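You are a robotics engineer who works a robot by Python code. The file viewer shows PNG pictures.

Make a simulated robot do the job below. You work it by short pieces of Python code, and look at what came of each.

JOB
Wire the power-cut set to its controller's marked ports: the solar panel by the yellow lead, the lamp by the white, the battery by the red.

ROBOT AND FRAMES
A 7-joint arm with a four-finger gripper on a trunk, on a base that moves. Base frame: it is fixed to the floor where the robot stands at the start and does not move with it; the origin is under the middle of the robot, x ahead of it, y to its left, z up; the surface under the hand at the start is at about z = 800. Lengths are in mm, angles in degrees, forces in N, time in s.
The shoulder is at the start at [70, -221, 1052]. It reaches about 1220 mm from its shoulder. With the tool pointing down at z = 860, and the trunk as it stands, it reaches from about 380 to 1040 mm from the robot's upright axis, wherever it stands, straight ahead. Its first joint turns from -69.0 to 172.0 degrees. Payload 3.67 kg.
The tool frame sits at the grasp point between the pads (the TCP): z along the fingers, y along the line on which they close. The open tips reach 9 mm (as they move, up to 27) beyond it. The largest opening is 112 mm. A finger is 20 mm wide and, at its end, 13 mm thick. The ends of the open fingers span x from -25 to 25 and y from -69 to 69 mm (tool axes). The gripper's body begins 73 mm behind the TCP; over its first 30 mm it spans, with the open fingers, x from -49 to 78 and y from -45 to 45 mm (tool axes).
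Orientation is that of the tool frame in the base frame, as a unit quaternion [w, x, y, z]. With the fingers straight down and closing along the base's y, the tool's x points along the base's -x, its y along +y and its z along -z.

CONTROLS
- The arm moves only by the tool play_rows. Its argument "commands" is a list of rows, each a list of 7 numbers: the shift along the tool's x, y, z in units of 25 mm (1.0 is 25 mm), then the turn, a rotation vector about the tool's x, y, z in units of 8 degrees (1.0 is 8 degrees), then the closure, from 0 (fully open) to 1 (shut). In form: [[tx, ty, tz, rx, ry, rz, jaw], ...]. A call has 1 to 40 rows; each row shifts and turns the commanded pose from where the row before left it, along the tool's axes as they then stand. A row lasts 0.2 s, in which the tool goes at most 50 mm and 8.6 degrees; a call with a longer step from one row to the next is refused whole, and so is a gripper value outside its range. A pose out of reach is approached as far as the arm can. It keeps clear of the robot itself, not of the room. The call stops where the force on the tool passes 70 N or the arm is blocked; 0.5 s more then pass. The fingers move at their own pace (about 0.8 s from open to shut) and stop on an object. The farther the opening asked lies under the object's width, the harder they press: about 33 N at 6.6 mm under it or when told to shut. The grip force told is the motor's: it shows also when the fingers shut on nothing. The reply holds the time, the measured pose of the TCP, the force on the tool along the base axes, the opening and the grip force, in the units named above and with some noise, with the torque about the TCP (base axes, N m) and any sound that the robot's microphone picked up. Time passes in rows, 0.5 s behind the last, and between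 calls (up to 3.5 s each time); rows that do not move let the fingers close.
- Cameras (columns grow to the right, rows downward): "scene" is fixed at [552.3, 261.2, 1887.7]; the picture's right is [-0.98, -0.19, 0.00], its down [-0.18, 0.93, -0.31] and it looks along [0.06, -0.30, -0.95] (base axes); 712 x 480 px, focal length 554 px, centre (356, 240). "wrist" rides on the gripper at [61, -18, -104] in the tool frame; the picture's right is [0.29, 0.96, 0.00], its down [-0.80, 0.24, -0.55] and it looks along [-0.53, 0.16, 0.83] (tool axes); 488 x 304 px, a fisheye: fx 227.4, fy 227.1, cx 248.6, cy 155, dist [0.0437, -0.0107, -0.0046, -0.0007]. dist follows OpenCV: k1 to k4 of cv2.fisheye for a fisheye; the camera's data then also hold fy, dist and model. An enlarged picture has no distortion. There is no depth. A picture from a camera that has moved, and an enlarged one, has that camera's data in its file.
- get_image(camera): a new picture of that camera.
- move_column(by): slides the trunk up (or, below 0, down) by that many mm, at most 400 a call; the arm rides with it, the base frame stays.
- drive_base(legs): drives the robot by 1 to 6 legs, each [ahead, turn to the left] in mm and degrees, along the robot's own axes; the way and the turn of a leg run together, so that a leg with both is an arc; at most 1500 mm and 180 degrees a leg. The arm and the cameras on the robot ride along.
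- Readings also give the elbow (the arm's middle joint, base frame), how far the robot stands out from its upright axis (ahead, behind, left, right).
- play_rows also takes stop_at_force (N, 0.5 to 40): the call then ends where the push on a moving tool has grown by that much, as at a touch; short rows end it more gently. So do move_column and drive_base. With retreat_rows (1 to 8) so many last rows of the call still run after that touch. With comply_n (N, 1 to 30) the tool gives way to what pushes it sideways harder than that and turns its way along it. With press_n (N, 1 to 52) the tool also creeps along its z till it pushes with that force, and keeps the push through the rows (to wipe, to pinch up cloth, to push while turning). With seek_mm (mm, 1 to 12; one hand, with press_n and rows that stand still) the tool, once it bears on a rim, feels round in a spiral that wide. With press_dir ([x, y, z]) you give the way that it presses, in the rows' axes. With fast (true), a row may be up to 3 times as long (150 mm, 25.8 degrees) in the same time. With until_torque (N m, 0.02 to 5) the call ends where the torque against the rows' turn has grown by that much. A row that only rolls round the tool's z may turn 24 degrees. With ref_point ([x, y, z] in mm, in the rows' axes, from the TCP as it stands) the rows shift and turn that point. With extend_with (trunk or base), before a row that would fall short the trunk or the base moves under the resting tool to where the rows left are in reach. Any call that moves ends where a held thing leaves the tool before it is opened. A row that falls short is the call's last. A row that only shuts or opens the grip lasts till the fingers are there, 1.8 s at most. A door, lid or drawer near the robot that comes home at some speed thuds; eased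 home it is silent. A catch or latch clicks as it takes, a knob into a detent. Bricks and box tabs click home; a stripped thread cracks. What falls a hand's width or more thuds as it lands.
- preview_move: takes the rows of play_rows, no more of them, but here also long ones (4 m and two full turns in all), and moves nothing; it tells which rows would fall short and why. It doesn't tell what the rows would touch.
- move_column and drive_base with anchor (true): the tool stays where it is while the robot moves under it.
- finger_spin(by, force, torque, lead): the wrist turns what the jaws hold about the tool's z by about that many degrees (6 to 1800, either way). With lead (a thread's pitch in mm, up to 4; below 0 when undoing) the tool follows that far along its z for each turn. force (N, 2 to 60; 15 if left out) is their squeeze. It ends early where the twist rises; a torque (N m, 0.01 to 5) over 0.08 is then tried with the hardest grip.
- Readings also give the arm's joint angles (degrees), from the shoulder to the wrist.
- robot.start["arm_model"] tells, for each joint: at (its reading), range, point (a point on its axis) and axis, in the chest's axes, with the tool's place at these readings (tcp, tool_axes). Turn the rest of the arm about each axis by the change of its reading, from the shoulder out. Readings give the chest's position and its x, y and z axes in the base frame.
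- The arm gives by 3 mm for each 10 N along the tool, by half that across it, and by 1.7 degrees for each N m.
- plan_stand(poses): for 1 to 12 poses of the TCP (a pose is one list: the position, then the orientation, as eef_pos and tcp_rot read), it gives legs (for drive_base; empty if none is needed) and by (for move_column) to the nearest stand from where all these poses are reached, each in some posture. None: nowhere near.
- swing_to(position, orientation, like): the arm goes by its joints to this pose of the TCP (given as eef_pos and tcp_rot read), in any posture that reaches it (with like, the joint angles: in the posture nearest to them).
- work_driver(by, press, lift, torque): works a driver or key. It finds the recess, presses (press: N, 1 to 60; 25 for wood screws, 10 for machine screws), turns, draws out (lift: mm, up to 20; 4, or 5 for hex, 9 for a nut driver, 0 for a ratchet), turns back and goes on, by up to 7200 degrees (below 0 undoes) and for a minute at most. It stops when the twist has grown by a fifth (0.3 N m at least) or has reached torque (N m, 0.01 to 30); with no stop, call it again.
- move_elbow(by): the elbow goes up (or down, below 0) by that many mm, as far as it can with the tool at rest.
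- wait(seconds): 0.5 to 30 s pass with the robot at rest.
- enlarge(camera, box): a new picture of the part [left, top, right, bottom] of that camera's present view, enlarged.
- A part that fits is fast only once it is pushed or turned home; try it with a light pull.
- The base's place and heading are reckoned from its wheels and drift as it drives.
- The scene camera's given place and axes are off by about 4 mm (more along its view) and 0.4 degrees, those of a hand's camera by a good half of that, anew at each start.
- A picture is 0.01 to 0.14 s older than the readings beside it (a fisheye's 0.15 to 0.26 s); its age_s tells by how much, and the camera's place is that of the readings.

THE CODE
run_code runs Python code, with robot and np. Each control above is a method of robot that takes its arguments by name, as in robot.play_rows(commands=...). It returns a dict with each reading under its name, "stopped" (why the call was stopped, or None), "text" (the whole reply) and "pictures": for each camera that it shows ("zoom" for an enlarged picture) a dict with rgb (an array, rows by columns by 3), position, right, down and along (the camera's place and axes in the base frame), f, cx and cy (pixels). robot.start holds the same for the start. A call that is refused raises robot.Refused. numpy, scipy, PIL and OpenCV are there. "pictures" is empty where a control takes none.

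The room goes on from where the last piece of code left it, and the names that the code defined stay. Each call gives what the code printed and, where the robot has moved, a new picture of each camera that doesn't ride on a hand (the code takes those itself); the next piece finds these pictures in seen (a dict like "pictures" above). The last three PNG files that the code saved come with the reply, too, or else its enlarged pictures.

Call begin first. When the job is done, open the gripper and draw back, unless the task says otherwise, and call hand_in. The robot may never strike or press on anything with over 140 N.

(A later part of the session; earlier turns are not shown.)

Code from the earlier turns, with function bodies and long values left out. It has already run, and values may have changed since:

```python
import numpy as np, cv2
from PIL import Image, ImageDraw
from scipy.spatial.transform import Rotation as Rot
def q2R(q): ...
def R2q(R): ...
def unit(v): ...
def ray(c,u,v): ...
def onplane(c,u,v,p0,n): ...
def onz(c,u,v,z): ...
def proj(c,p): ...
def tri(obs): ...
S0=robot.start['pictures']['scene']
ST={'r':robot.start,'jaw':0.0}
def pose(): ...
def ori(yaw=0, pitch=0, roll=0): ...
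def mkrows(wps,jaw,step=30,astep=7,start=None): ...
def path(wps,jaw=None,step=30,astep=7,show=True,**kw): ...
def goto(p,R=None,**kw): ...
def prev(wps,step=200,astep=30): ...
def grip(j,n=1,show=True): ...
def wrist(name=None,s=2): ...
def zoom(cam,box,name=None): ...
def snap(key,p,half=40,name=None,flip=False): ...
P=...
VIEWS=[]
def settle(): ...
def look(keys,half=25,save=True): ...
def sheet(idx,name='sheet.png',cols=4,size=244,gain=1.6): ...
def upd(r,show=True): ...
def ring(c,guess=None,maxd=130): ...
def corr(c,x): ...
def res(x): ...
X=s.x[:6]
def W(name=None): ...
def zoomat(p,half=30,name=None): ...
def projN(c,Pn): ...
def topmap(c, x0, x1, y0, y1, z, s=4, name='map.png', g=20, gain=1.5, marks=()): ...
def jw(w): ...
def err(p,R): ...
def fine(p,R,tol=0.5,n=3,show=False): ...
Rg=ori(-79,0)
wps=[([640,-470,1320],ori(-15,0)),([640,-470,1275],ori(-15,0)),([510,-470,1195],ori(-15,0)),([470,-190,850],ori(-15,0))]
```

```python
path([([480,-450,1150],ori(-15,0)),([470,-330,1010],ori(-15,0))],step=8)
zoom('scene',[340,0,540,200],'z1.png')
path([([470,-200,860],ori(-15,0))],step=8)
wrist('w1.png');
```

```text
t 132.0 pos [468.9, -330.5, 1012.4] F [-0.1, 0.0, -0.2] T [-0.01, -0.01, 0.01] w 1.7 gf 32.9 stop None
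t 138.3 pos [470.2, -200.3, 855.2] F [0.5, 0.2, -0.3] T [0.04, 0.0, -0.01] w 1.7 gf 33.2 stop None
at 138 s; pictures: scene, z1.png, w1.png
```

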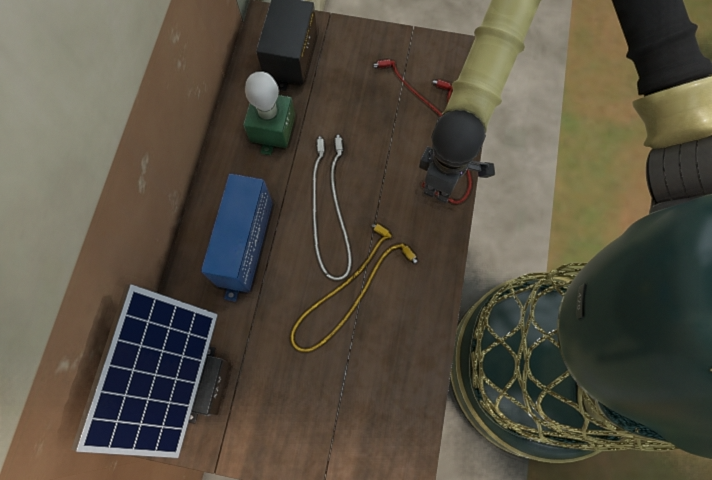

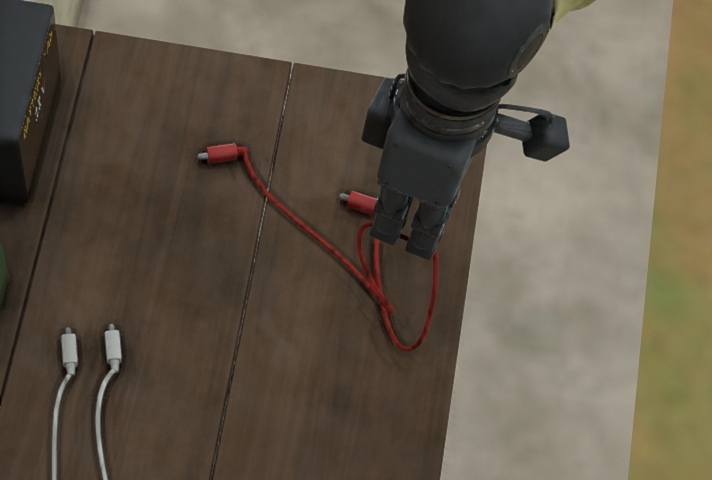

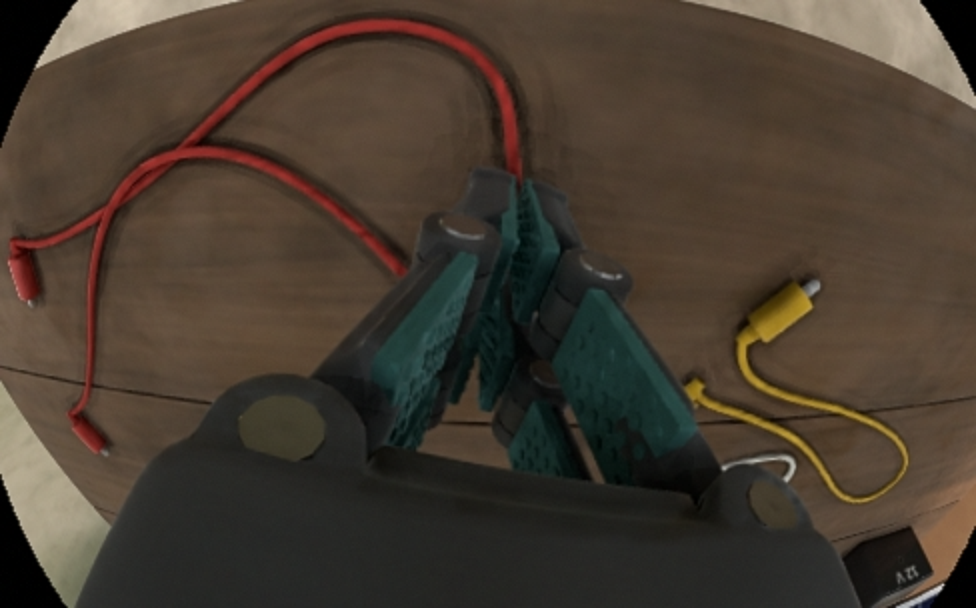

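```python
goto([478,-195,833],ori(-15,0),step=5,stop_at_force=4)
grip(jw(20),2)
goto([478,-195,900],ori(-15,0),step=15)
Sz=zoom('scene',[350,205,440,285],'z1.png')
topmap(Sz,460,620,-170,-10,806,s=4,name='map.png')
```

```text
t 139.8 pos [478.5, -195.8, 833.9] F [-0.2, 0.3, -0.1] T [0.01, 0.01, -0.02] w 1.7 gf 32.4 stop None
t 141.0 pos [479.1, -195.7, 834.7] F [-0.1, 0.1, -0.3] T [0.01, -0.02, 0.01] w 20.3 gf 0.1 stop None
   >> mean force: [-0.2, 0.04, -0.13]
t 142.4 pos [477.9, -194.4, 900.6] F [0.0, 0.2, -0.7] T [0.03, -0.01, -0.01] w 20.3 gf 0.1 stop None
at 142 s; pictures: scene, z1.png, map.png
```

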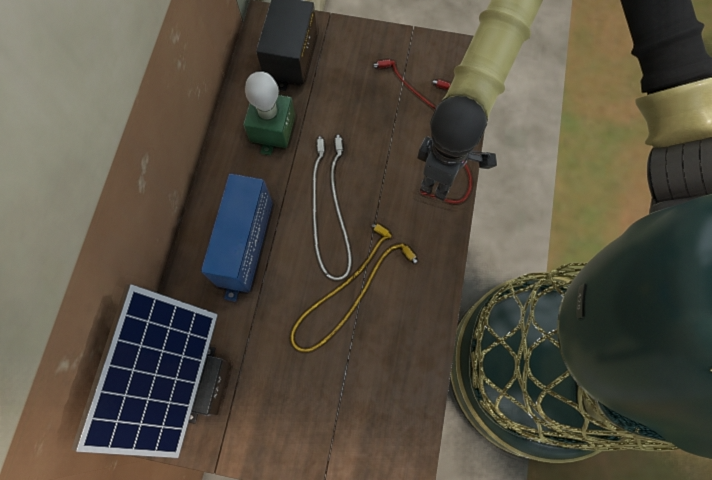

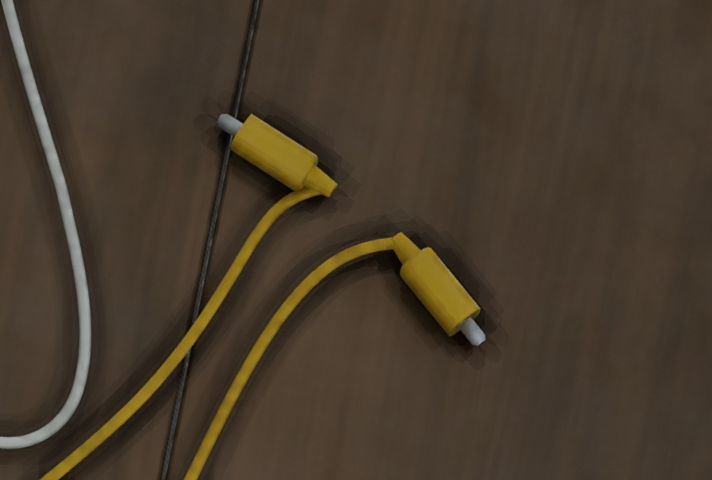

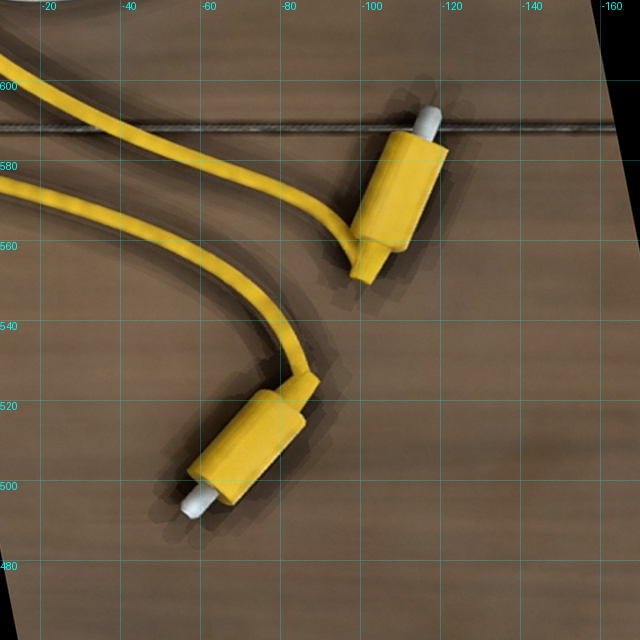

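```python
Sz=zoom('scene',[260,280,380,370],'z1.png')
topmap(Sz,580,740,40,200,802,s=4,name='map.png')
```

```text
at 142 s; pictures: z1.png, map.png
```

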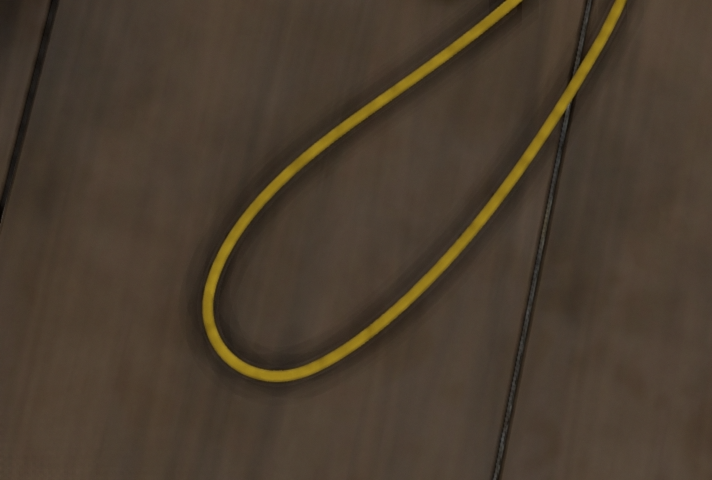

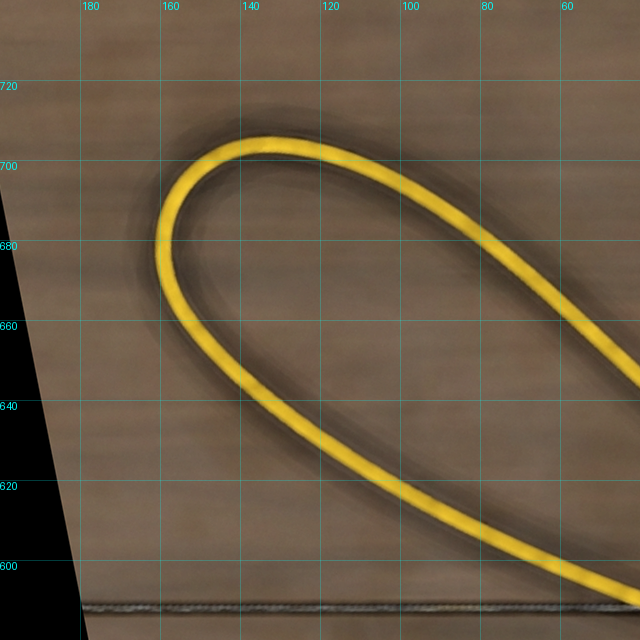

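```python
Rg=ori(-8,0)
goto([680,153,880],Rg,jaw=jw(32),step=30)
goto([680,153,845],Rg,step=15)
wrist('w1.png')
goto([680,153,829],Rg,step=2,stop_at_force=4)
grip(1.0,2)
path([([675,158,860],Rg),([560,275,860],ori(5,0))],step=8)
zoom('scene',[320,230,460,400],'z1.png');
```

```text
t 145.6 pos [680.5, 154.2, 882.1] F [0.7, 0.1, -0.8] T [0.0, -0.03, 0.01] w 32.0 gf 0.0 stop None
t 146.6 pos [682.3, 151.1, 842.4] F [-0.1, 1.1, 1.2] T [-0.01, 0.03, 0.0] w 32.0 gf 0.1 stop None
t 148.4 pos [678.6, 152.4, 829.0] F [0.8, 0.2, 0.2] T [0.04, -0.03, 0.02] w 32.0 gf 0.1 stop None
t 149.1 pos [677.1, 153.2, 827.8] F [-0.9, 0.5, 0.2] T [-0.02, 0.02, 0.01] w 2.3 gf 32.5 stop None
   >> mean force: [0.15, -0.08, -0.11]
t 154.7 pos [558.5, 275.3, 862.8] F [-0.5, -0.4, -0.8] T [-0.04, 0.01, 0.0] w 2.3 gf 33.4 stop None
at 155 s; pictures: scene, w1.png, z1.png
```

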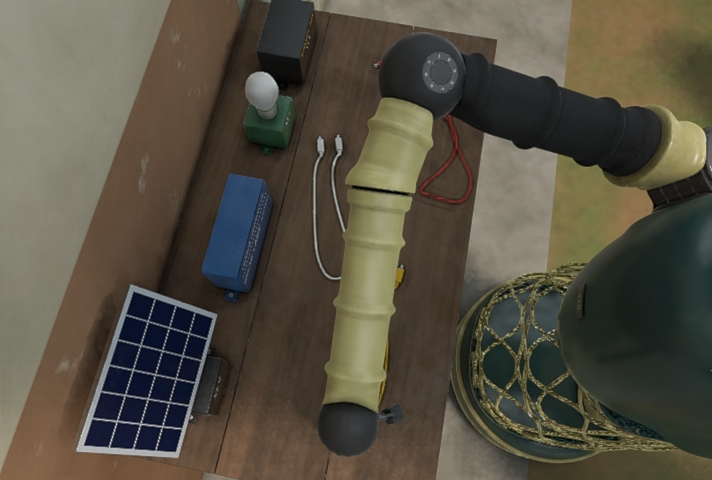

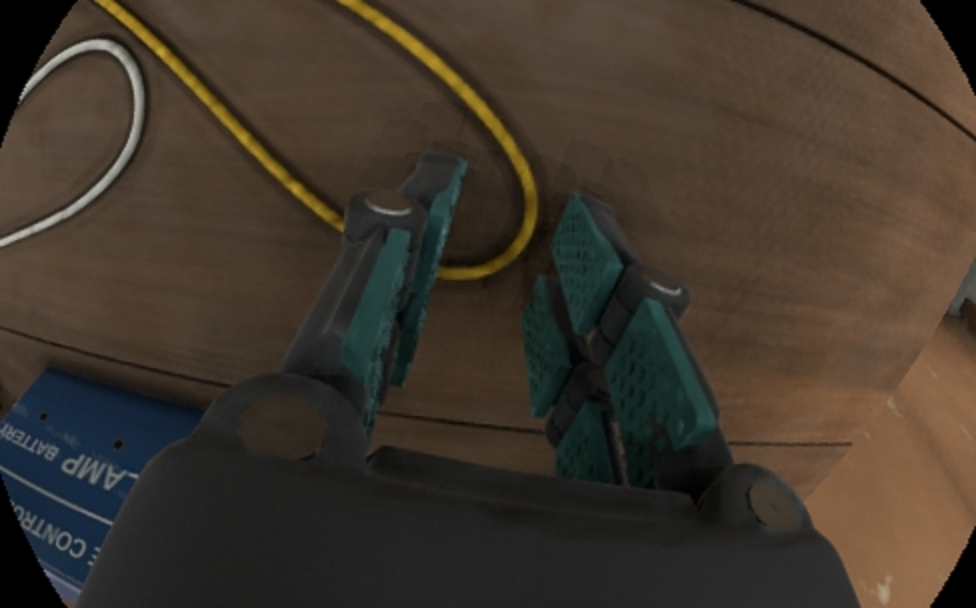

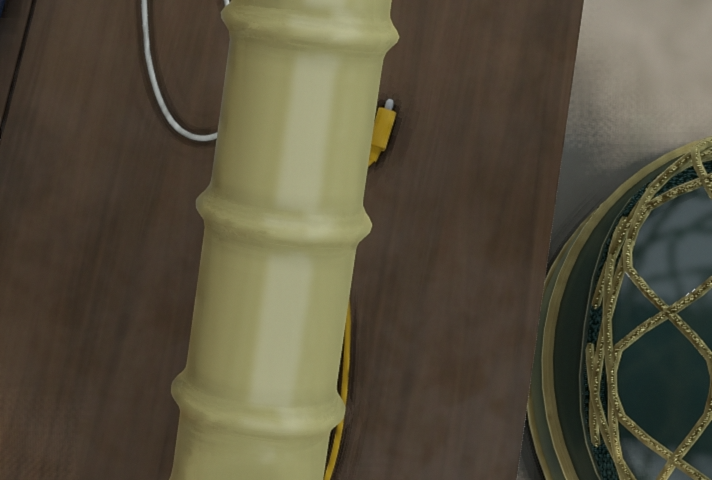

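```python
goto([557,278,833],ori(5,0),step=5,stop_at_force=4)
grip(jw(20),2)
path([([557,278,900],ori(5,0)),([540,-40,900],ori(-90,0))],step=25)
grip(0.3,1)
Wc=W('w1.png')
Sz=zoom('scene',[320,230,460,430],'z1.png')
```

```text
t 156.3 pos [558.7, 279.5, 832.3] F [0.3, -0.4, 0.2] T [-0.04, 0.04, 0.0] w 2.3 gf 32.4 stop None
t 157.1 pos [558.6, 279.4, 832.3] F [-0.5, -0.1, 1.2] T [0.02, -0.02, 0.0] w 20.6 gf 0.0 stop None
   >> mean force: [0.1, -0.05, -0.09]
t 161.0 pos [541.6, -41.8, 899.9] F [0.5, -0.2, -0.4] T [0.01, -0.01, 0.03] w 20.6 gf 0.0 stop None
t 161.7 pos [541.4, -42.0, 900.2] F [-0.1, 0.3, -0.7] T [-0.01, 0.01, -0.01] w 78.0 gf 0.0 stop None
   >> mean force: [-0.09, -0.09, 0.09]
at 162 s; pictures: scene, w1.png, z1.png
```

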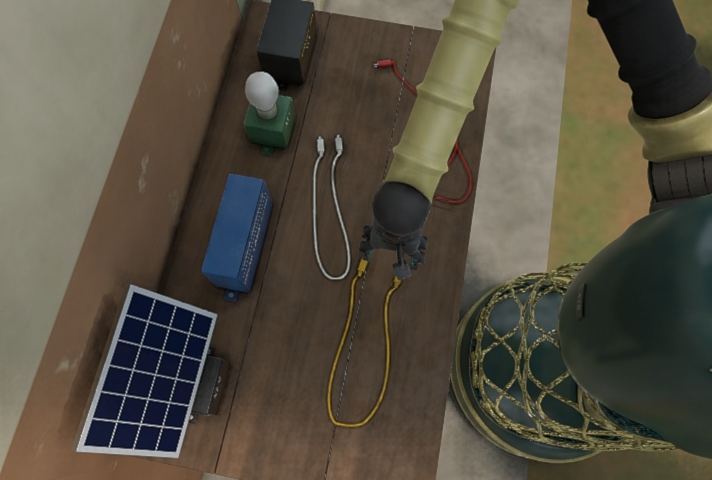

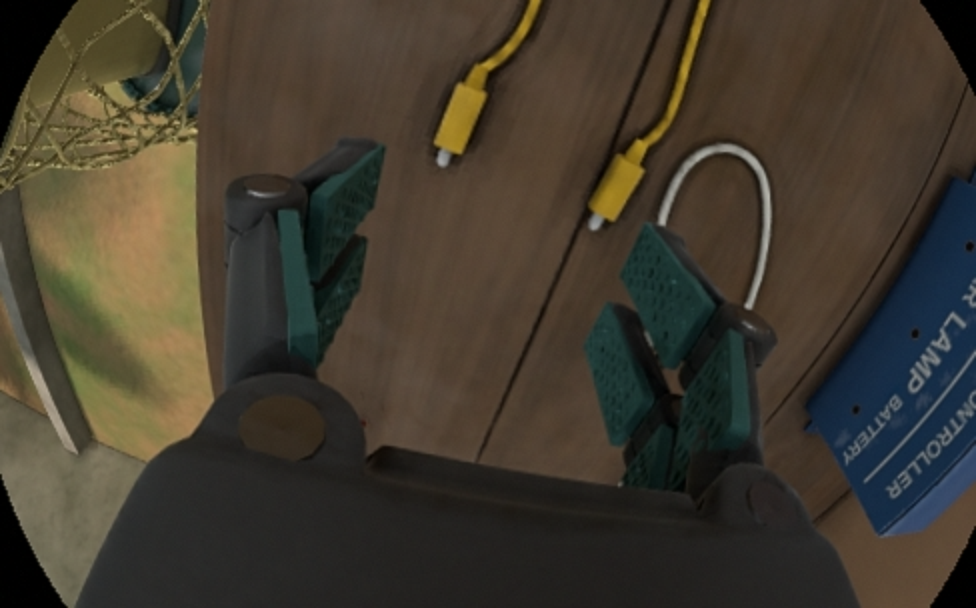

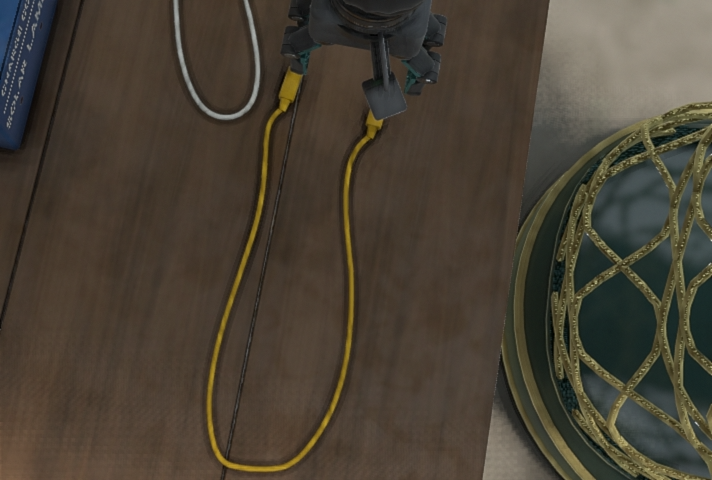

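```python
goto([595,-25,870],ori(-95,0),jaw=0.3); settle()
C1=zoomat([597,-10,806],70)
topmap(C1,560,650,-60,50,806.5,s=7,name='map.png',g=10)
```

```text
t 163.3 pos [591.7, -24.4, 870.4] F [-0.2, -0.3, -0.2] T [0.0, -0.06, 0.0] w 78.4 gf 0.0 stop None
at 164 s; pictures: scene, map.png
```

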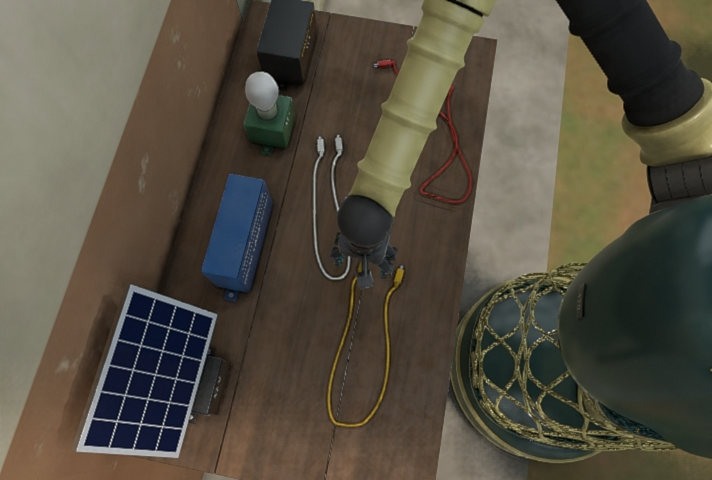

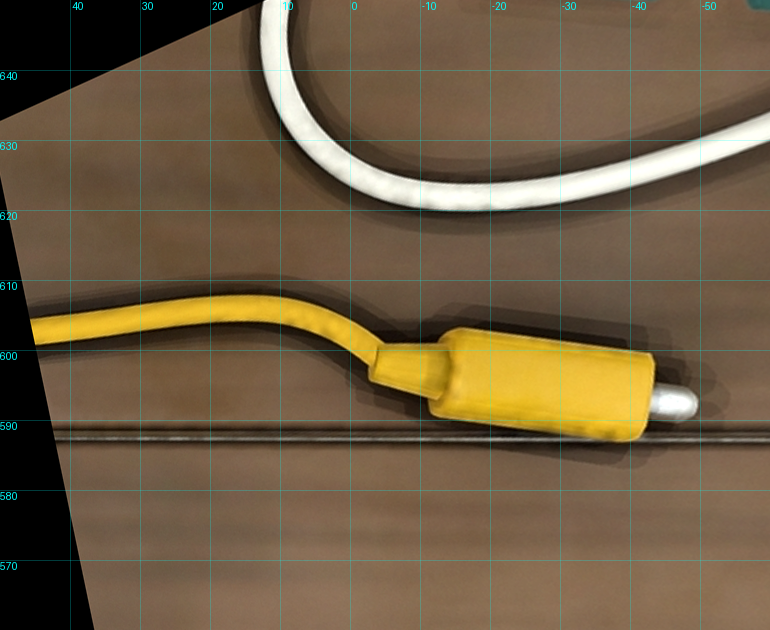

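```python
def nudge(dp,da=(0,0,0),n=1,show=False,**kw):
    p,R=pose(); t=R.T@np.array(dp,float)/n; a=R.T@np.array(da,float)/n
    rows=[[float(x) for x in list(t/25)+list(a/8)+[ST['jaw']]]]*n
    return upd(robot.play_rows(commands=rows,**kw),show)
def fine(p,R,tol=0.5,n=5,g=0.6,show=True):
    for i in range(n+1):
        settle(); e,a=err(p,R)
        if show>1: print('  e',e,a)
        if (np.linalg.norm(e)<tol and np.linalg.norm(a)<0.35) or i==n: break
        nudge(e*g,a*g,n=int(max(1,np.ceil(np.linalg.norm(e)/10))))
    if show: print('fine err',e,a,i)
def grasp_pose(tip,yaw,pitch=3,back=37.5,z=829):
    h=np.array([np.cos(np.radians(yaw)),np.sin(np.radians(yaw)),0]); R=ori(yaw,pitch)
    q=np.array([tip[0],tip[1],806.5])-h*back   # point on plug axis level with TCP axis
    p=q-R[:,2]*((z-806.5)/(-R[2,2]))
    return p,R
pg,Rg=grasp_pose([592.3,-49.7],-96.7)
print(pg)
goto(pg+[0,0,18],Rg,jaw=jw(21)); fine(pg+[0,0,18],Rg,show=2)
zoomat([597,-15,806],60,'w1.png');
```

```text
[596.81 -11.28 829.  ]
t 164.7 pos [596.7, -11.8, 845.5] F [0.9, 0.3, 0.3] T [-0.02, 0.01, 0.02] w 21.2 gf 0.0 stop None
  e [0.61 1.02 0.6 ] [ 0.08 -0.16 -0.13]
  e [ 0.41 -0.38 -0.7 ] [ 0.08 -0.16 -0.13]
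  e [ 0.41 -0.38 -0.8 ] [ 0.08 -0.16 -0.13]
  e [-2.69 -0.68  1.9 ] [-0.07  0.18  0.19]
  e [-0.59 -0.38 -0.1 ] [-0.07  0.18  0.19]
  e [0.51 1.22 0.5 ] [-0.07  0.18  0.19]
fine err [0.51 1.22 0.5 ] [-0.07  0.18  0.19] 5
at 170 s; pictures: scene, w1.png
```

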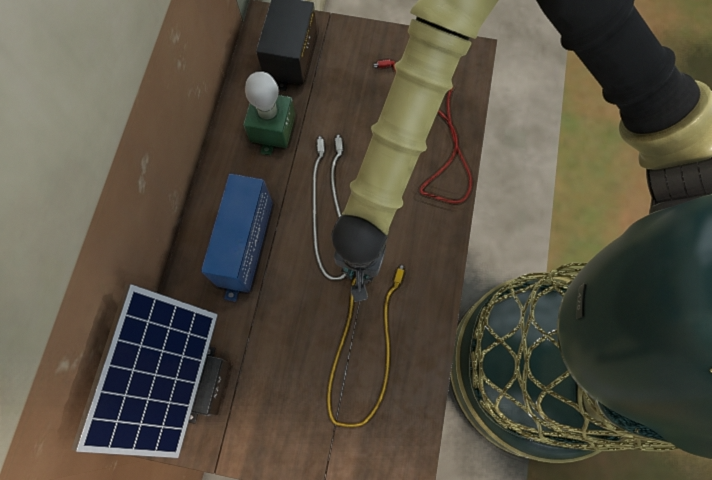

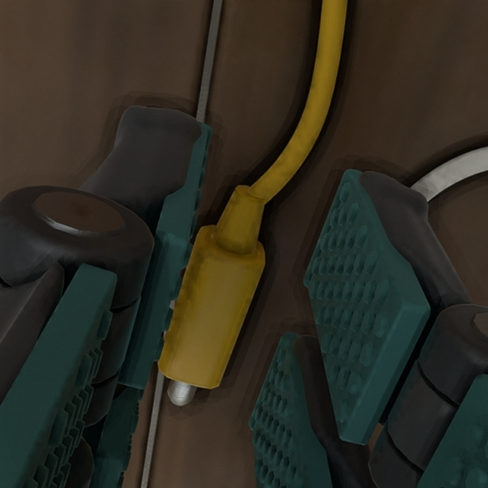

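```python
r=goto(pg,Rg,step=2,stop_at_force=4)
settle(); print(err(pg,Rg))
C2=zoomat([595,-25,806],55,'w1.png')
grip(1.0,2)
settle()
C3=zoomat([595,-25,806],55,'w2.png')
print(pose()[0])
```

```text
t 172.3 pos [598.9, -11.8, 827.9] F [-0.6, -0.7, -0.2] T [0.02, 0.02, 0.01] w 21.2 gf 0.1 stop None
(array([-2.09,  0.62,  1.  ]), array([-0.01, -0.23, -0.12]))
t 173.6 pos [599.1, -12.1, 827.8] F [-0.9, -0.3, 0.1] T [-0.01, 0.03, 0.0] w 13.4 gf 33.1 stop None
   >> mean force: [-0.2, 0.05, 0.05]
[599.  -12.1 827.8]
at 174 s; pictures: scene, w1.png, w2.png
```

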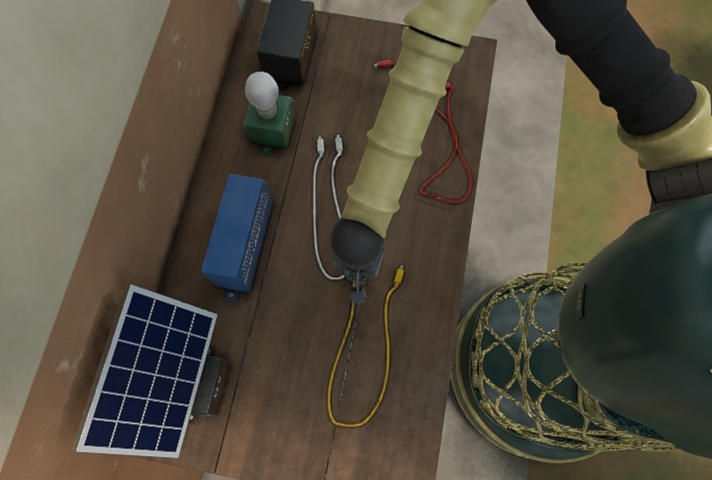

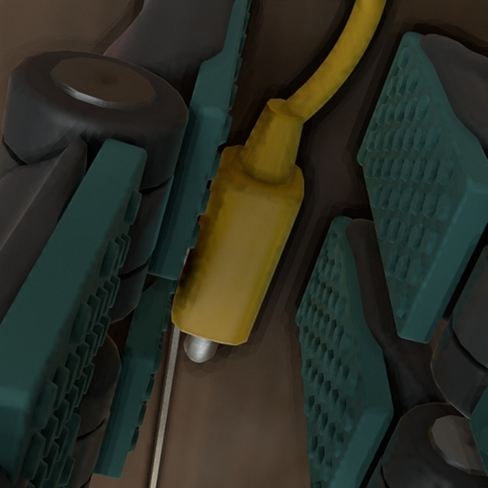

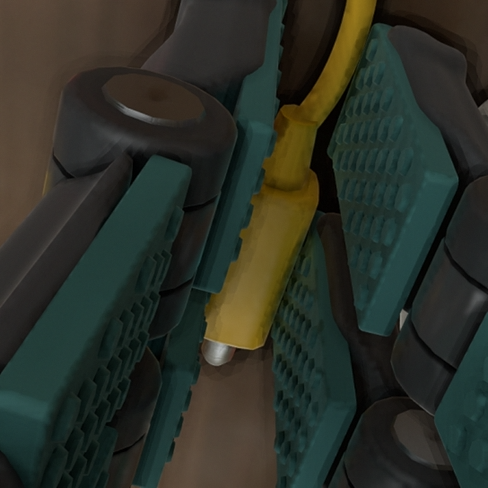

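```python
def totool(q):
    p,R=pose(); return R.T@(np.array(q)-p)
def crop(c,u,v,h=50,s=5,name='crop.png',marks=(),gain=1.8):
    u0,v0=int(u-h),int(v-h)
    im=Image.fromarray(np.clip(c['rgb']*float(gain),0,255).astype(np.uint8)).crop((u0,v0,u0+2*h,v0+2*h)).resize((2*h*s,2*h*s),Image.BICUBIC); d=ImageDraw.Draw(im)
    for m in marks:
        a,b=(m[0]+.5-u0)*s,(m[1]+.5-v0)*s; d.ellipse([a-2,b-2,a+2,b+2],fill=(255,0,255))
    im.save(name)
for uv in [(216,366),(236,348),(297,108)]: 
    q=onz(C3,*uv,806.5); print(q,totool(q))
print(totool(onz(C3,236,348,813)))
pG,RG=pose()
path([(pG+[0,0,50],RG),([680,120,900],ori(-45,3)),([735,262,865],ori(0,3))],step=12,astep=4)
settle()
p,R=pose()
D1=zoomat(p+R@[-40,0,18],45,'w1.png')
wrist('w2.png');
```

```text
[594.05 -47.94 806.5 ] [-35.    -0.72  23.18]
[596.63 -43.57 806.5 ] [-30.37   1.34  22.93]
[598.22  -1.08 806.5 ] [11.97 -1.95 20.71]
[-25.35   0.25  16.16]
t 181.2 pos [733.3, 262.9, 867.1] F [0.8, 0.1, -0.3] T [0.01, -0.01, 0.0] w 13.4 gf 32.7 stop None
at 184 s; pictures: scene, w1.png, w2.png
```

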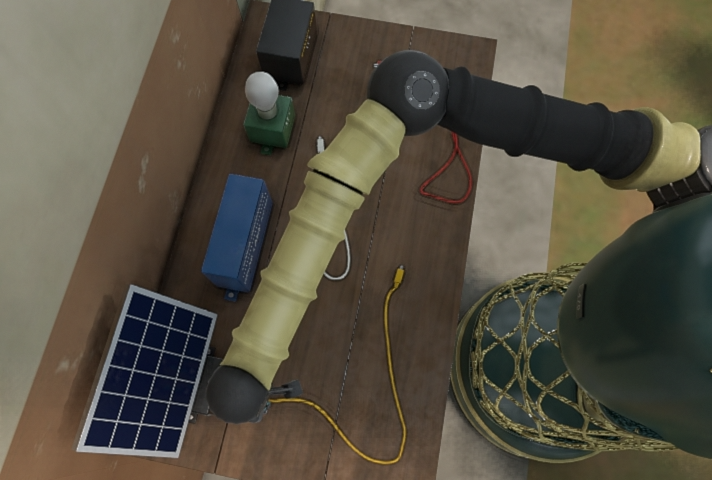

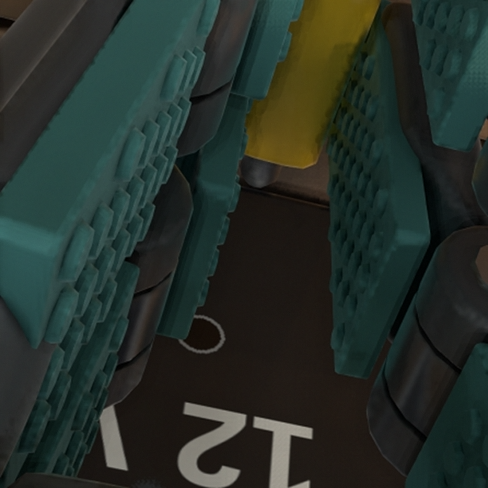

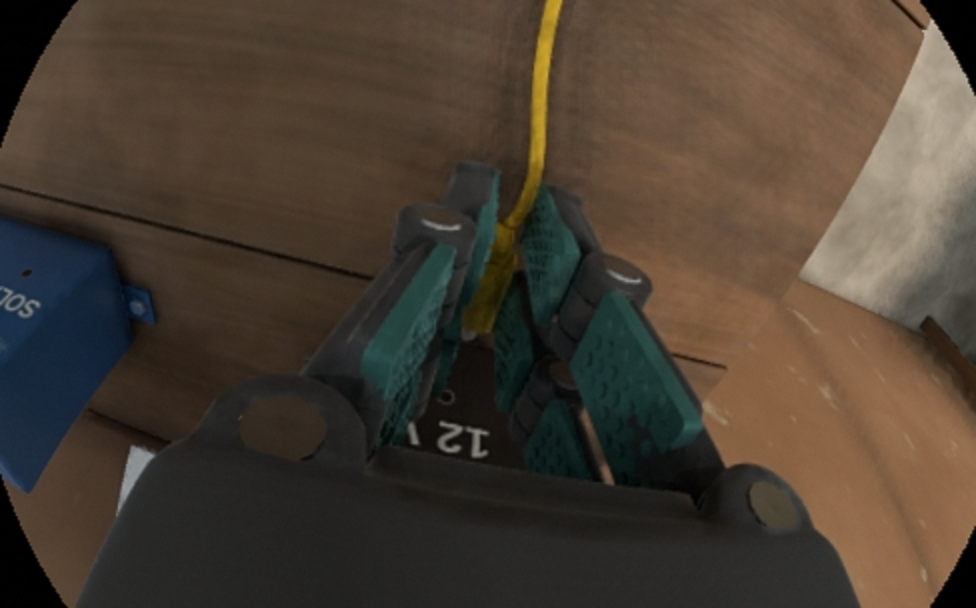

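```python
def zoomtool(t=(-36,0,20),half=26,name=None):
    p,R=pose(); return zoomat(p+R@np.array(t,float),half,name)
def ont(c,u,v,axis,val):
    p,R=pose(); return totool(onplane(c,u,v,p+R[:,axis]*val,R[:,axis]))
print('port',onplane(D1,202,334,P['pan'],[1,0,0]), P['pan'])
print('tip',ont(D1,256,187,2,23.2))
for uv in [(335,372),(328,205),(315,165)]: print(uv,ont(D1,*uv,1,6.7))
TIP=np.array([-35.2,-0.3,23.2])
Ri=ori(0,3)
def tcp_for(q,R=None): 
    R=Ri if R is None else R
    return np.array(q)-R@TIP
tgt=P['pan']-[10,0,0]
goto(tcp_for(tgt),Ri,step=5); settle()
p,R=pose(); print('tip now',p+R@TIP)
D2=zoomtool(name='w1.png')
print(ring(D2), proj(D2,P['pan']), proj(D2,p+R@TIP))
```

```text
port [804.91 262.56 841.46] [804.91 262.46 841.52]
tip [-36.22  -0.72  23.2 ]
(335, 372) [-23.92   6.7  -18.1 ]
(328, 205) [-27.62   6.7   12.04]
(315, 165) [-34.45   6.7   28.67]
t 185.9 pos [760.1, 261.5, 863.5] F [-0.6, 0.0, 0.3] T [-0.05, 0.0, -0.01] w 13.4 gf 32.9 stop None
tip now [796.36 261.17 842.16]
None [238.48 275.68] [248.22 206.66]
at 186 s; pictures: scene, w1.png
```

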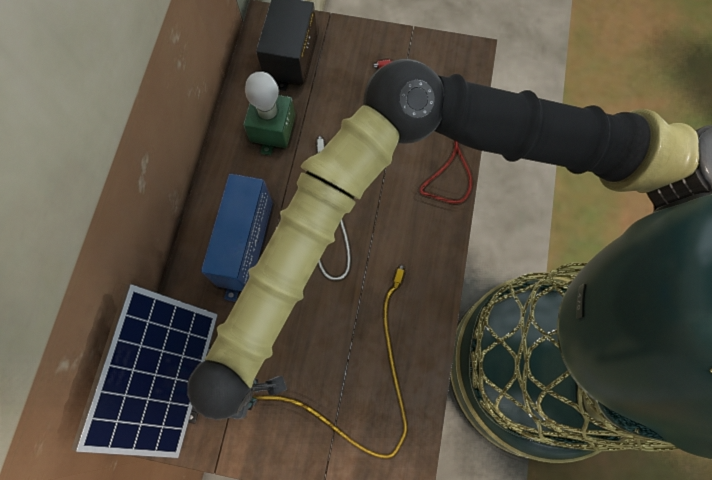

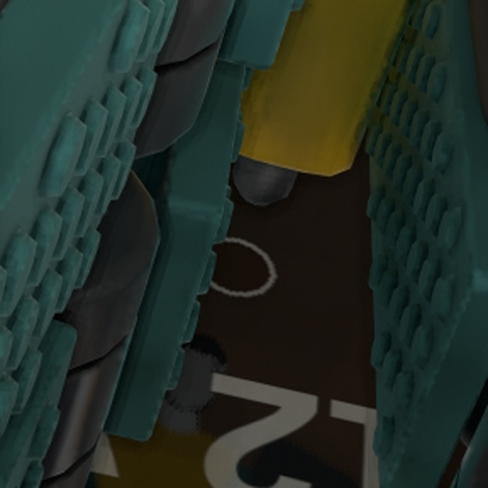

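```python
print('tip',ont(D2,259,204,2,23.2), ont(D2,264,185,2,23.2))
print('body front top',ont(D2,287,168,2,16.5))
pp=onplane(D2,239,267,P['pan'],[1,0,0]); print('port',pp)
print('tri',tri([(D1,202,334),(D2,239,267)]))
def overlay(c,tipT,name,port=None,gain=2.0,s=2):
    p,R=pose(); im=Image.fromarray(np.clip(c['rgb']*float(gain),0,255).astype(np.uint8)).resize((488*s,488*s),Image.BICUBIC); d=ImageDraw.Draw(im)
    ax=R@AX; e1=R[:,1]; e2=np.cross(ax,e1); q=p+R@tipT
    def pl(pts,col): d.line([tuple((proj(c,x)+.5)*s) for x in pts],fill=col)
    th=np.linspace(0,2*np.pi,40)
    for b,rad in ((0,1.8),(2,2.75)): pl([q-ax*b+rad*(np.cos(t)*e1+np.sin(t)*e2) for t in th],(0,255,0))
    for b in (9.5,37.5): pl([q-ax*b+6.7*(np.sign(np.cos(t))*abs(np.cos(t))**.5*e1+np.sign(np.sin(t))*abs(np.sin(t))**.5*e2) for t in th],(255,0,255))
    if port is not None: pl([port+3.6*np.array([0,np.cos(t),np.sin(t)]) for t in th],(0,255,255))
    im.save(name)
AX=Ri.T@np.array([1,0,0.])
overlay(D2,np.array([-35.2,0.6,23.2]),'o.png',pp)
```

```text
tip [-34.66   0.5   23.2 ] [-32.58   0.38  23.2 ]
body front top [-25.37   0.73  16.5 ]
port [804.91 262.41 840.42]
tri (array([800.03, 261.78, 845.74]), [0.18, 0.18])
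at 186 s; pictures: o.png
```

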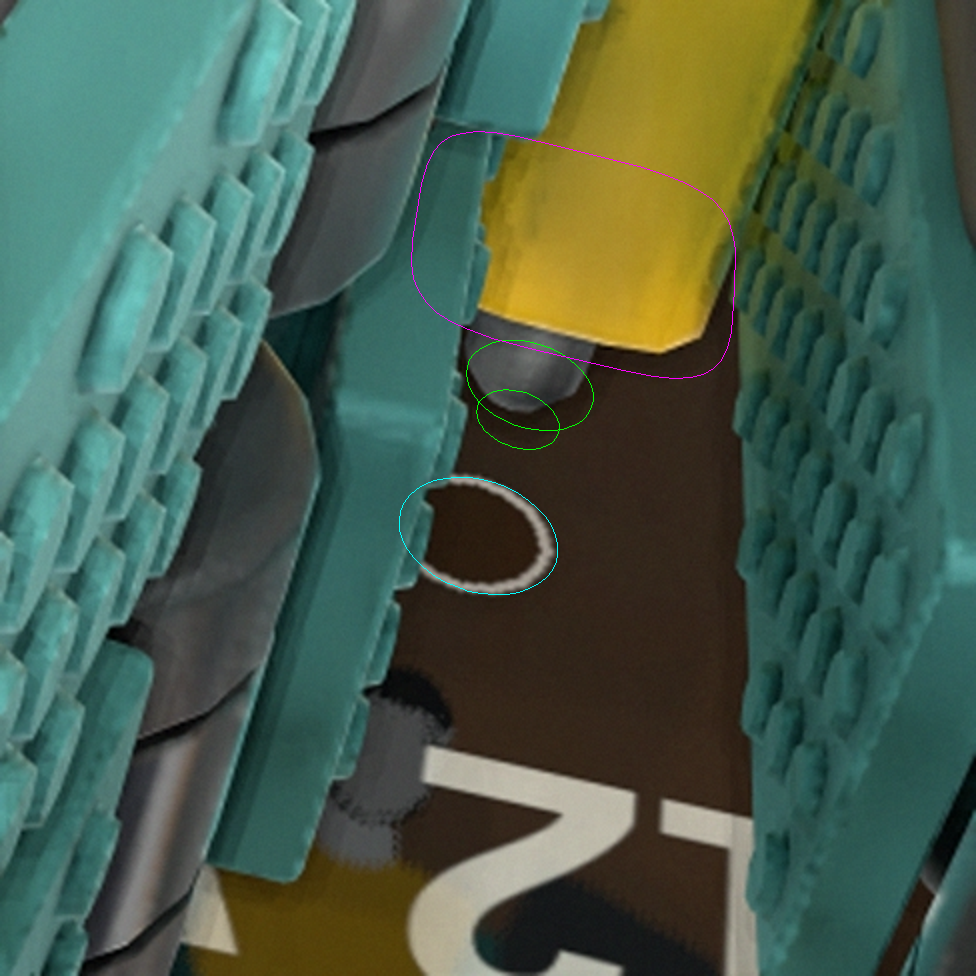

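```python
TIP=np.array([-33.3,0.5,23.3])
port=np.array([804.9,262.4,840.6])
p,R=pose(); print('tip now',p+R@TIP)
e=port-(p+R@TIP)
nudge([2,e[1],e[2]],n=2); settle(); p,R=pose(); print('tip now',p+R@TIP)
r=nudge([16,0,0],n=16,stop_at_force=3,show=True)
upd(robot.wait(seconds=0.5)); p,R=pose(); print('tip now',p+R@TIP)
D3=zoomtool()
overlay(D3,TIP,'o.png',port)
```

```text
tip now [794.46 261.97 841.96]
tip now [794.66 265.08 840.56]
t 190.4 pos [769.6, 262.6, 862.5] F [0.3, -1.3, -0.2] T [-0.01, 0.04, 0.0] w 13.4 gf 32.5 stop stopped in row 11: the force on the tool changed by as much as was asked; the commanded pose now lies on the row's line, as far along as the tool got
   >> stopped in row 11: the force on the tool changed by as much as was asked; the commanded pose now lies on the row's line, as far along as the tool got
t 191.2 pos [769.3, 262.0, 859.2] F [-0.1, 0.7, 0.1] T [0.02, -0.01, 0.01] w 13.4 gf 32.9 stop None
   >> mean force: [-0.12, 0.0, -0.45]
tip now [803.76 262.64 837.66]
at 192 s; pictures: scene, o.png
```

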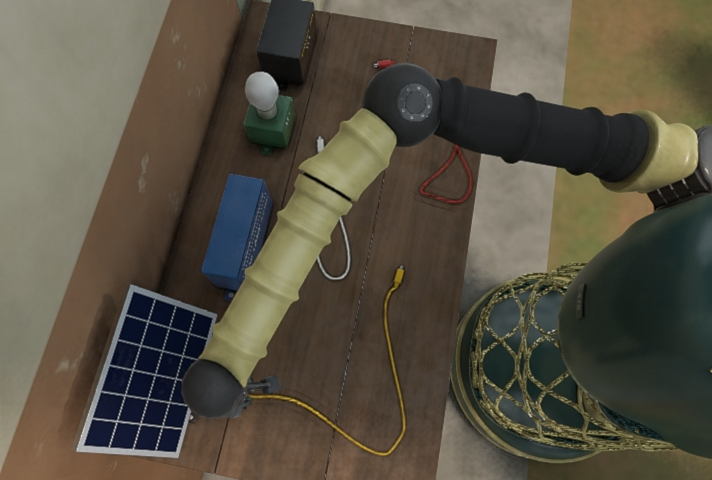

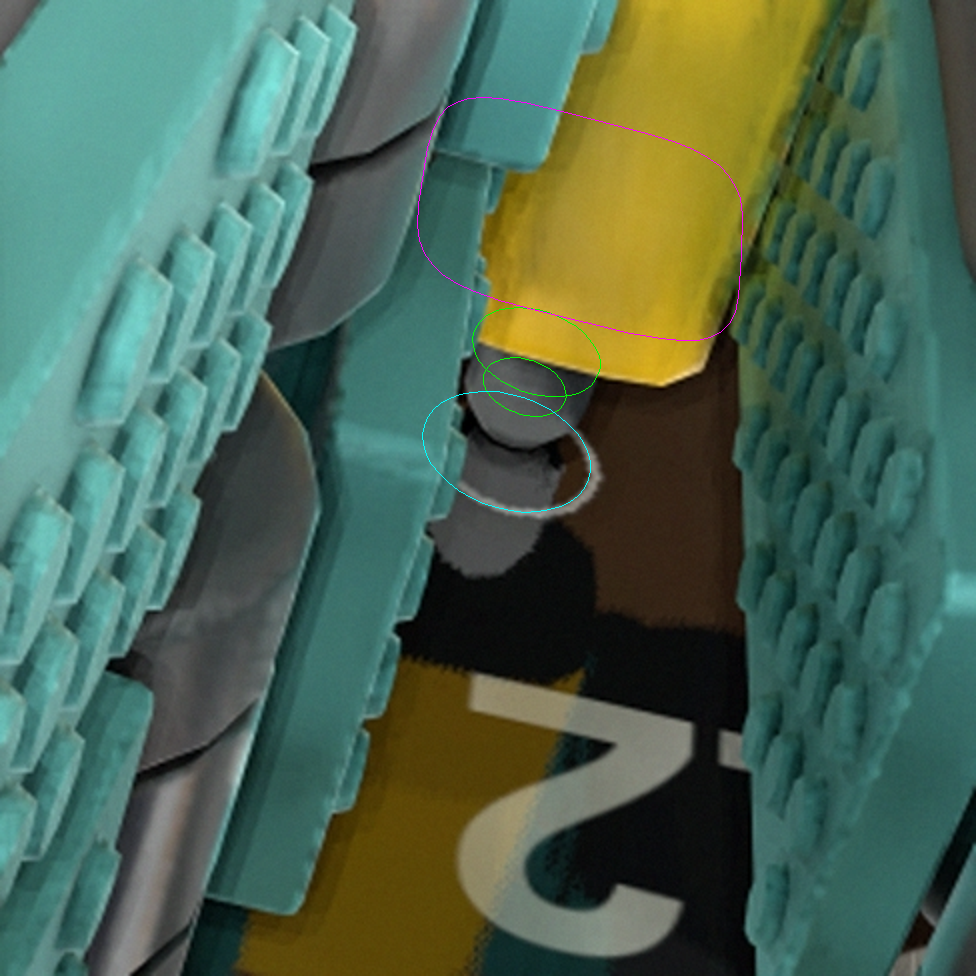

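```python
# tool pose from a picture's own camera data
Ms=[]
for V in VIEWS:
    c=V['c']; B=np.array([c['right'],c['down'],c['along']]).T
    Ms.append((V['R'].T@(c['position']-V['p']),V['R'].T@B))
CP=np.median([m[0] for m in Ms],0); CB=Rot.from_matrix(np.array([m[1] for m in Ms])).mean().as_matrix()
CPc=CP+CB@X[:3]; CBc=CB@Rot.from_rotvec(np.radians(X[3:6])).as_matrix()
print(CP,CPc)
def campose(c):
    B=np.array([c['right'],c['down'],c['along']]).T; R=B@CBc.T
    return c['position']-R@CPc,R
def ont(c,u,v,axis,val):
    p,R=campose(c); return R.T@(onplane(c,u,v,p+R[:,axis]*val,R[:,axis])-p)
def overlay(c,tipT,name,port=None,gain=2.0,s=1.5):
    p,R=campose(c); im=Image.fromarray(np.clip(c['rgb']*float(gain),0,255).astype(np.uint8)).resize((int(488*s),int(488*s)),Image.BICUBIC); d=ImageDraw.Draw(im)
    ax=R@AX; e1=R[:,1]; e2=np.cross(ax,e1); q=p+R@tipT
    def pl(pts,col): d.line([tuple((proj(c,x)+.5)*s) for x in pts],fill=col)
    th=np.linspace(0,2*np.pi,40)
    for b,rad in ((0,1.8),(2,2.75)): pl([q-ax*b+rad*(np.cos(t)*e1+np.sin(t)*e2) for t in th],(0,255,0))
    for b in (9.5,37.5): pl([q-ax*b+6.7*(np.sign(np.cos(t))*abs(np.cos(t))**.5*e1+np.sign(np.sin(t))*abs(np.sin(t))**.5*e2) for t in th],(255,0,255))
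    if port is not None: pl([port+3.6*np.array([0,np.cos(t),np.sin(t)]) for t in th],(0,255,255))
    im.save(name); print('tip at picture',q)
overlay(D3,TIP,'o0.png',port)
r=upd(robot.play_rows(commands=[[0,0,0,0,0,0,1.0]]*5,press_n=14,seek_mm=4,press_dir=[float(a) for a in AX]))
p,R=pose(); print('tip now',p+R@TIP)
D4=zoomtool(); overlay(D4,TIP,'o.png',port)
```

```text
[  60.27  -17.02 -103.54] [ 59.14 -16.45 -98.99]
tip at picture [804.39 262.82 837.69]
t 195.8 pos [780.6, 263.8, 863.1] F [-2.2, 1.1, -3.3] T [0.03, 0.12, 0.05] w 13.4 gf 33.0 stop stopped in row 5: it sank and bears again, or is held from two sides; the commanded pose is now the measured one
   >> mean force: [-7.14, -0.92, 1.94]
   >> the tool went since the first touch: [7.9, 0.2, 1.8]
   >> heard: snap
   >> stopped in row 5: it sank and bears again, or is held from two sides; the commanded pose is now the measured one
tip now [813.9  264.11 839.79]
tip at picture [813.13 263.02 839.57]
at 196 s; pictures: scene, o0.png, o.png
```

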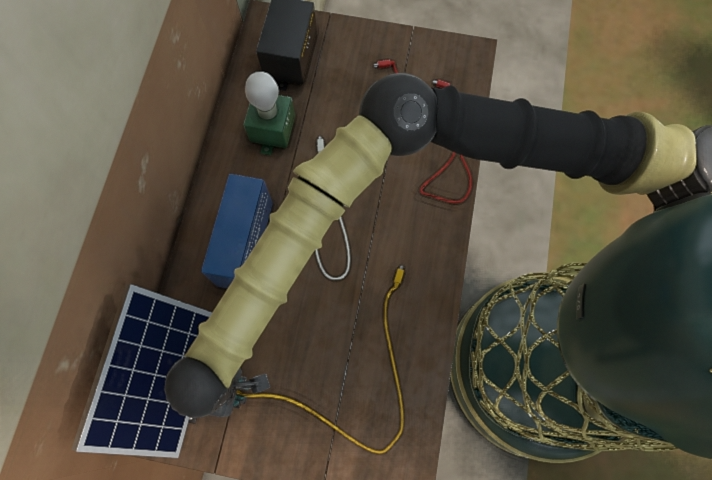

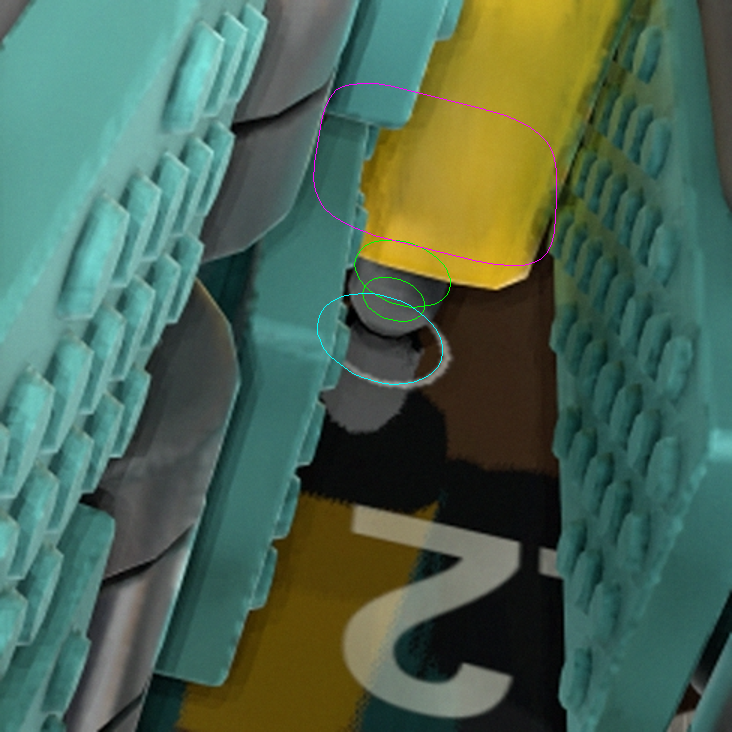

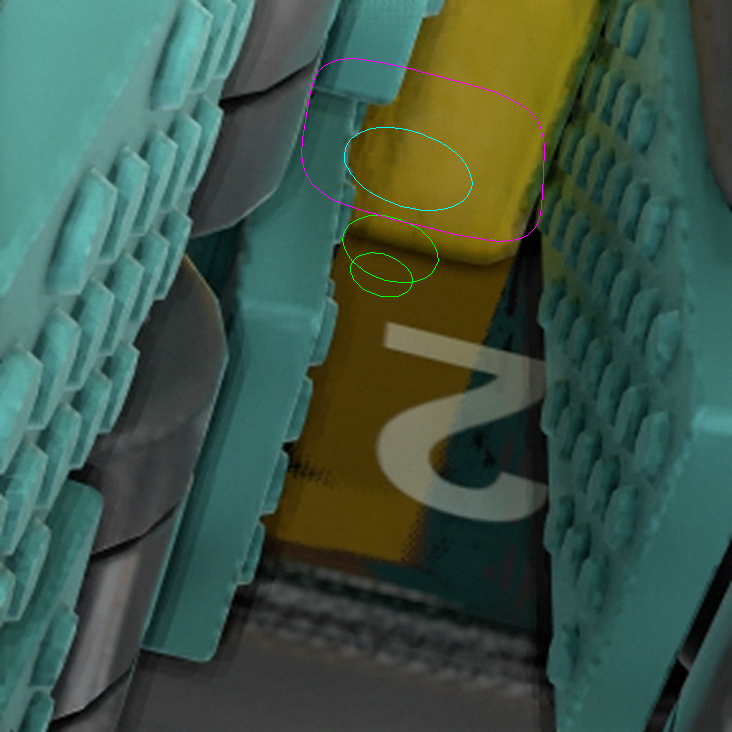

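```python
upd(robot.wait(seconds=0.5))
r=nudge([-4,0,0],n=8,stop_at_force=2.5,show=True)
upd(robot.wait(seconds=0.5))
D5=zoomtool(); overlay(D5,TIP,'o0.png')
```

```text
t 196.3 pos [780.7, 263.8, 863.1] F [-2.5, 0.4, -4.6] T [0.02, 0.12, 0.03] w 13.4 gf 33.0 stop None
   >> mean force: [-1.82, 0.67, -4.46]
t 197.5 pos [780.7, 263.8, 863.2] F [-1.8, 0.5, -4.9] T [0.0, 0.13, -0.02] w 13.4 gf 33.0 stop stopped in row 4: the force on the tool changed by as much as was asked; the commanded pose now lies on the row's line, as far along as the tool got
   >> stopped in row 4: the force on the tool changed by as much as was asked; the commanded pose now lies on the row's line, as far along as the tool got
t 198.0 pos [780.7, 263.8, 863.2] F [-1.5, 0.4, -5.3] T [0.01, 0.12, 0.02] w 13.4 gf 32.5 stop None
   >> mean force: [-1.93, 0.0, -4.69]
tip at picture [813.48 262.56 840.77]
at 198 s; pictures: scene, o0.png
```

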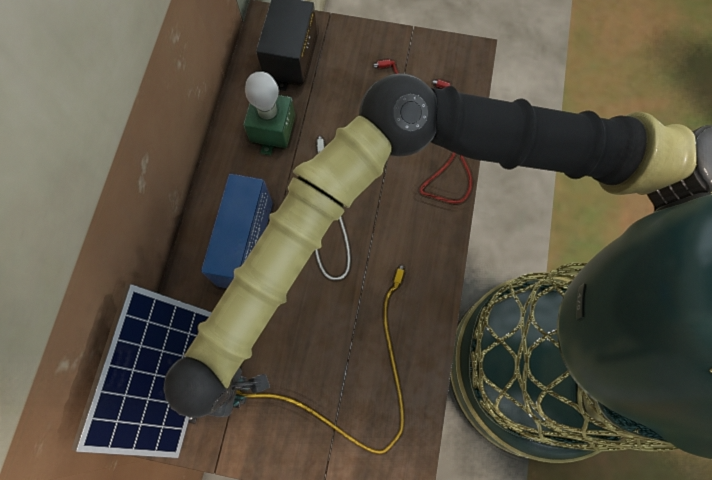

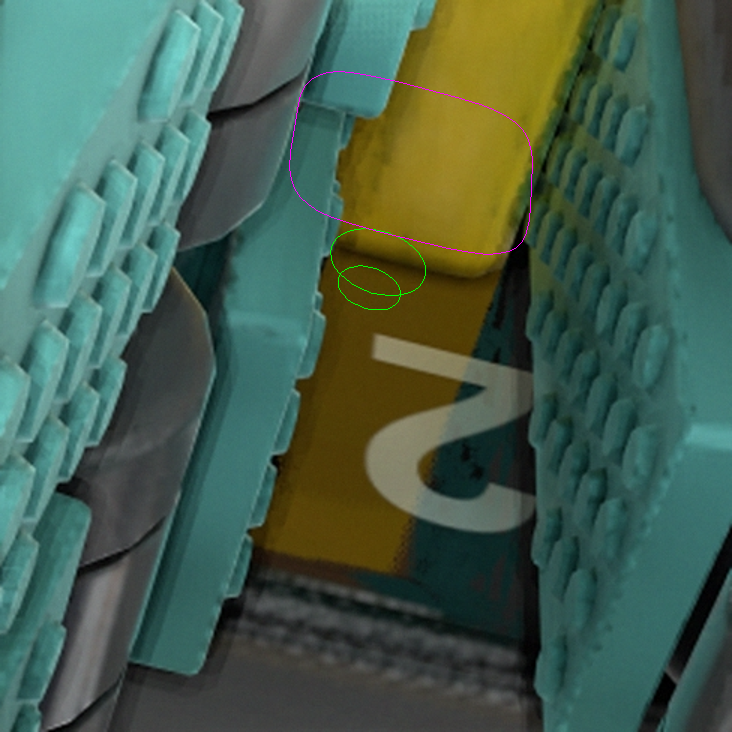

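```python
nudge([0,0,-1.0],n=1); upd(robot.wait(seconds=0.5))
for i in range(5):
    nudge([-0.6,0,0],n=1); r=upd(robot.wait(seconds=0.5))
    if r['mean force'][0]>2.5: break
D5=zoomtool(); overlay(D5,TIP,'o0.png')
```

```text
t 198.7 pos [780.6, 263.8, 863.1] F [-2.3, -0.6, -0.9] T [0.02, 0.04, -0.03] w 13.4 gf 32.6 stop None
   >> mean force: [-1.34, -0.18, -1.38]
t 199.6 pos [780.6, 263.8, 863.1] F [2.9, 1.4, -1.4] T [0.02, -0.03, 0.04] w 13.4 gf 33.2 stop None
   >> mean force: [2.34, 1.21, -1.7]
t 200.4 pos [780.6, 263.8, 863.1] F [2.4, 1.5, -1.5] T [0.0, 0.01, 0.04] w 13.4 gf 32.5 stop None
   >> mean force: [2.09, 1.44, -1.92]
t 201.2 pos [780.6, 263.8, 863.0] F [5.3, -0.6, -2.0] T [0.01, -0.03, 0.01] w 13.4 gf 32.8 stop None
   >> mean force: [4.76, 0.69, -1.91]
tip at picture [813.37 263.57 839.  ]
at 201 s; pictures: scene, o0.png
```

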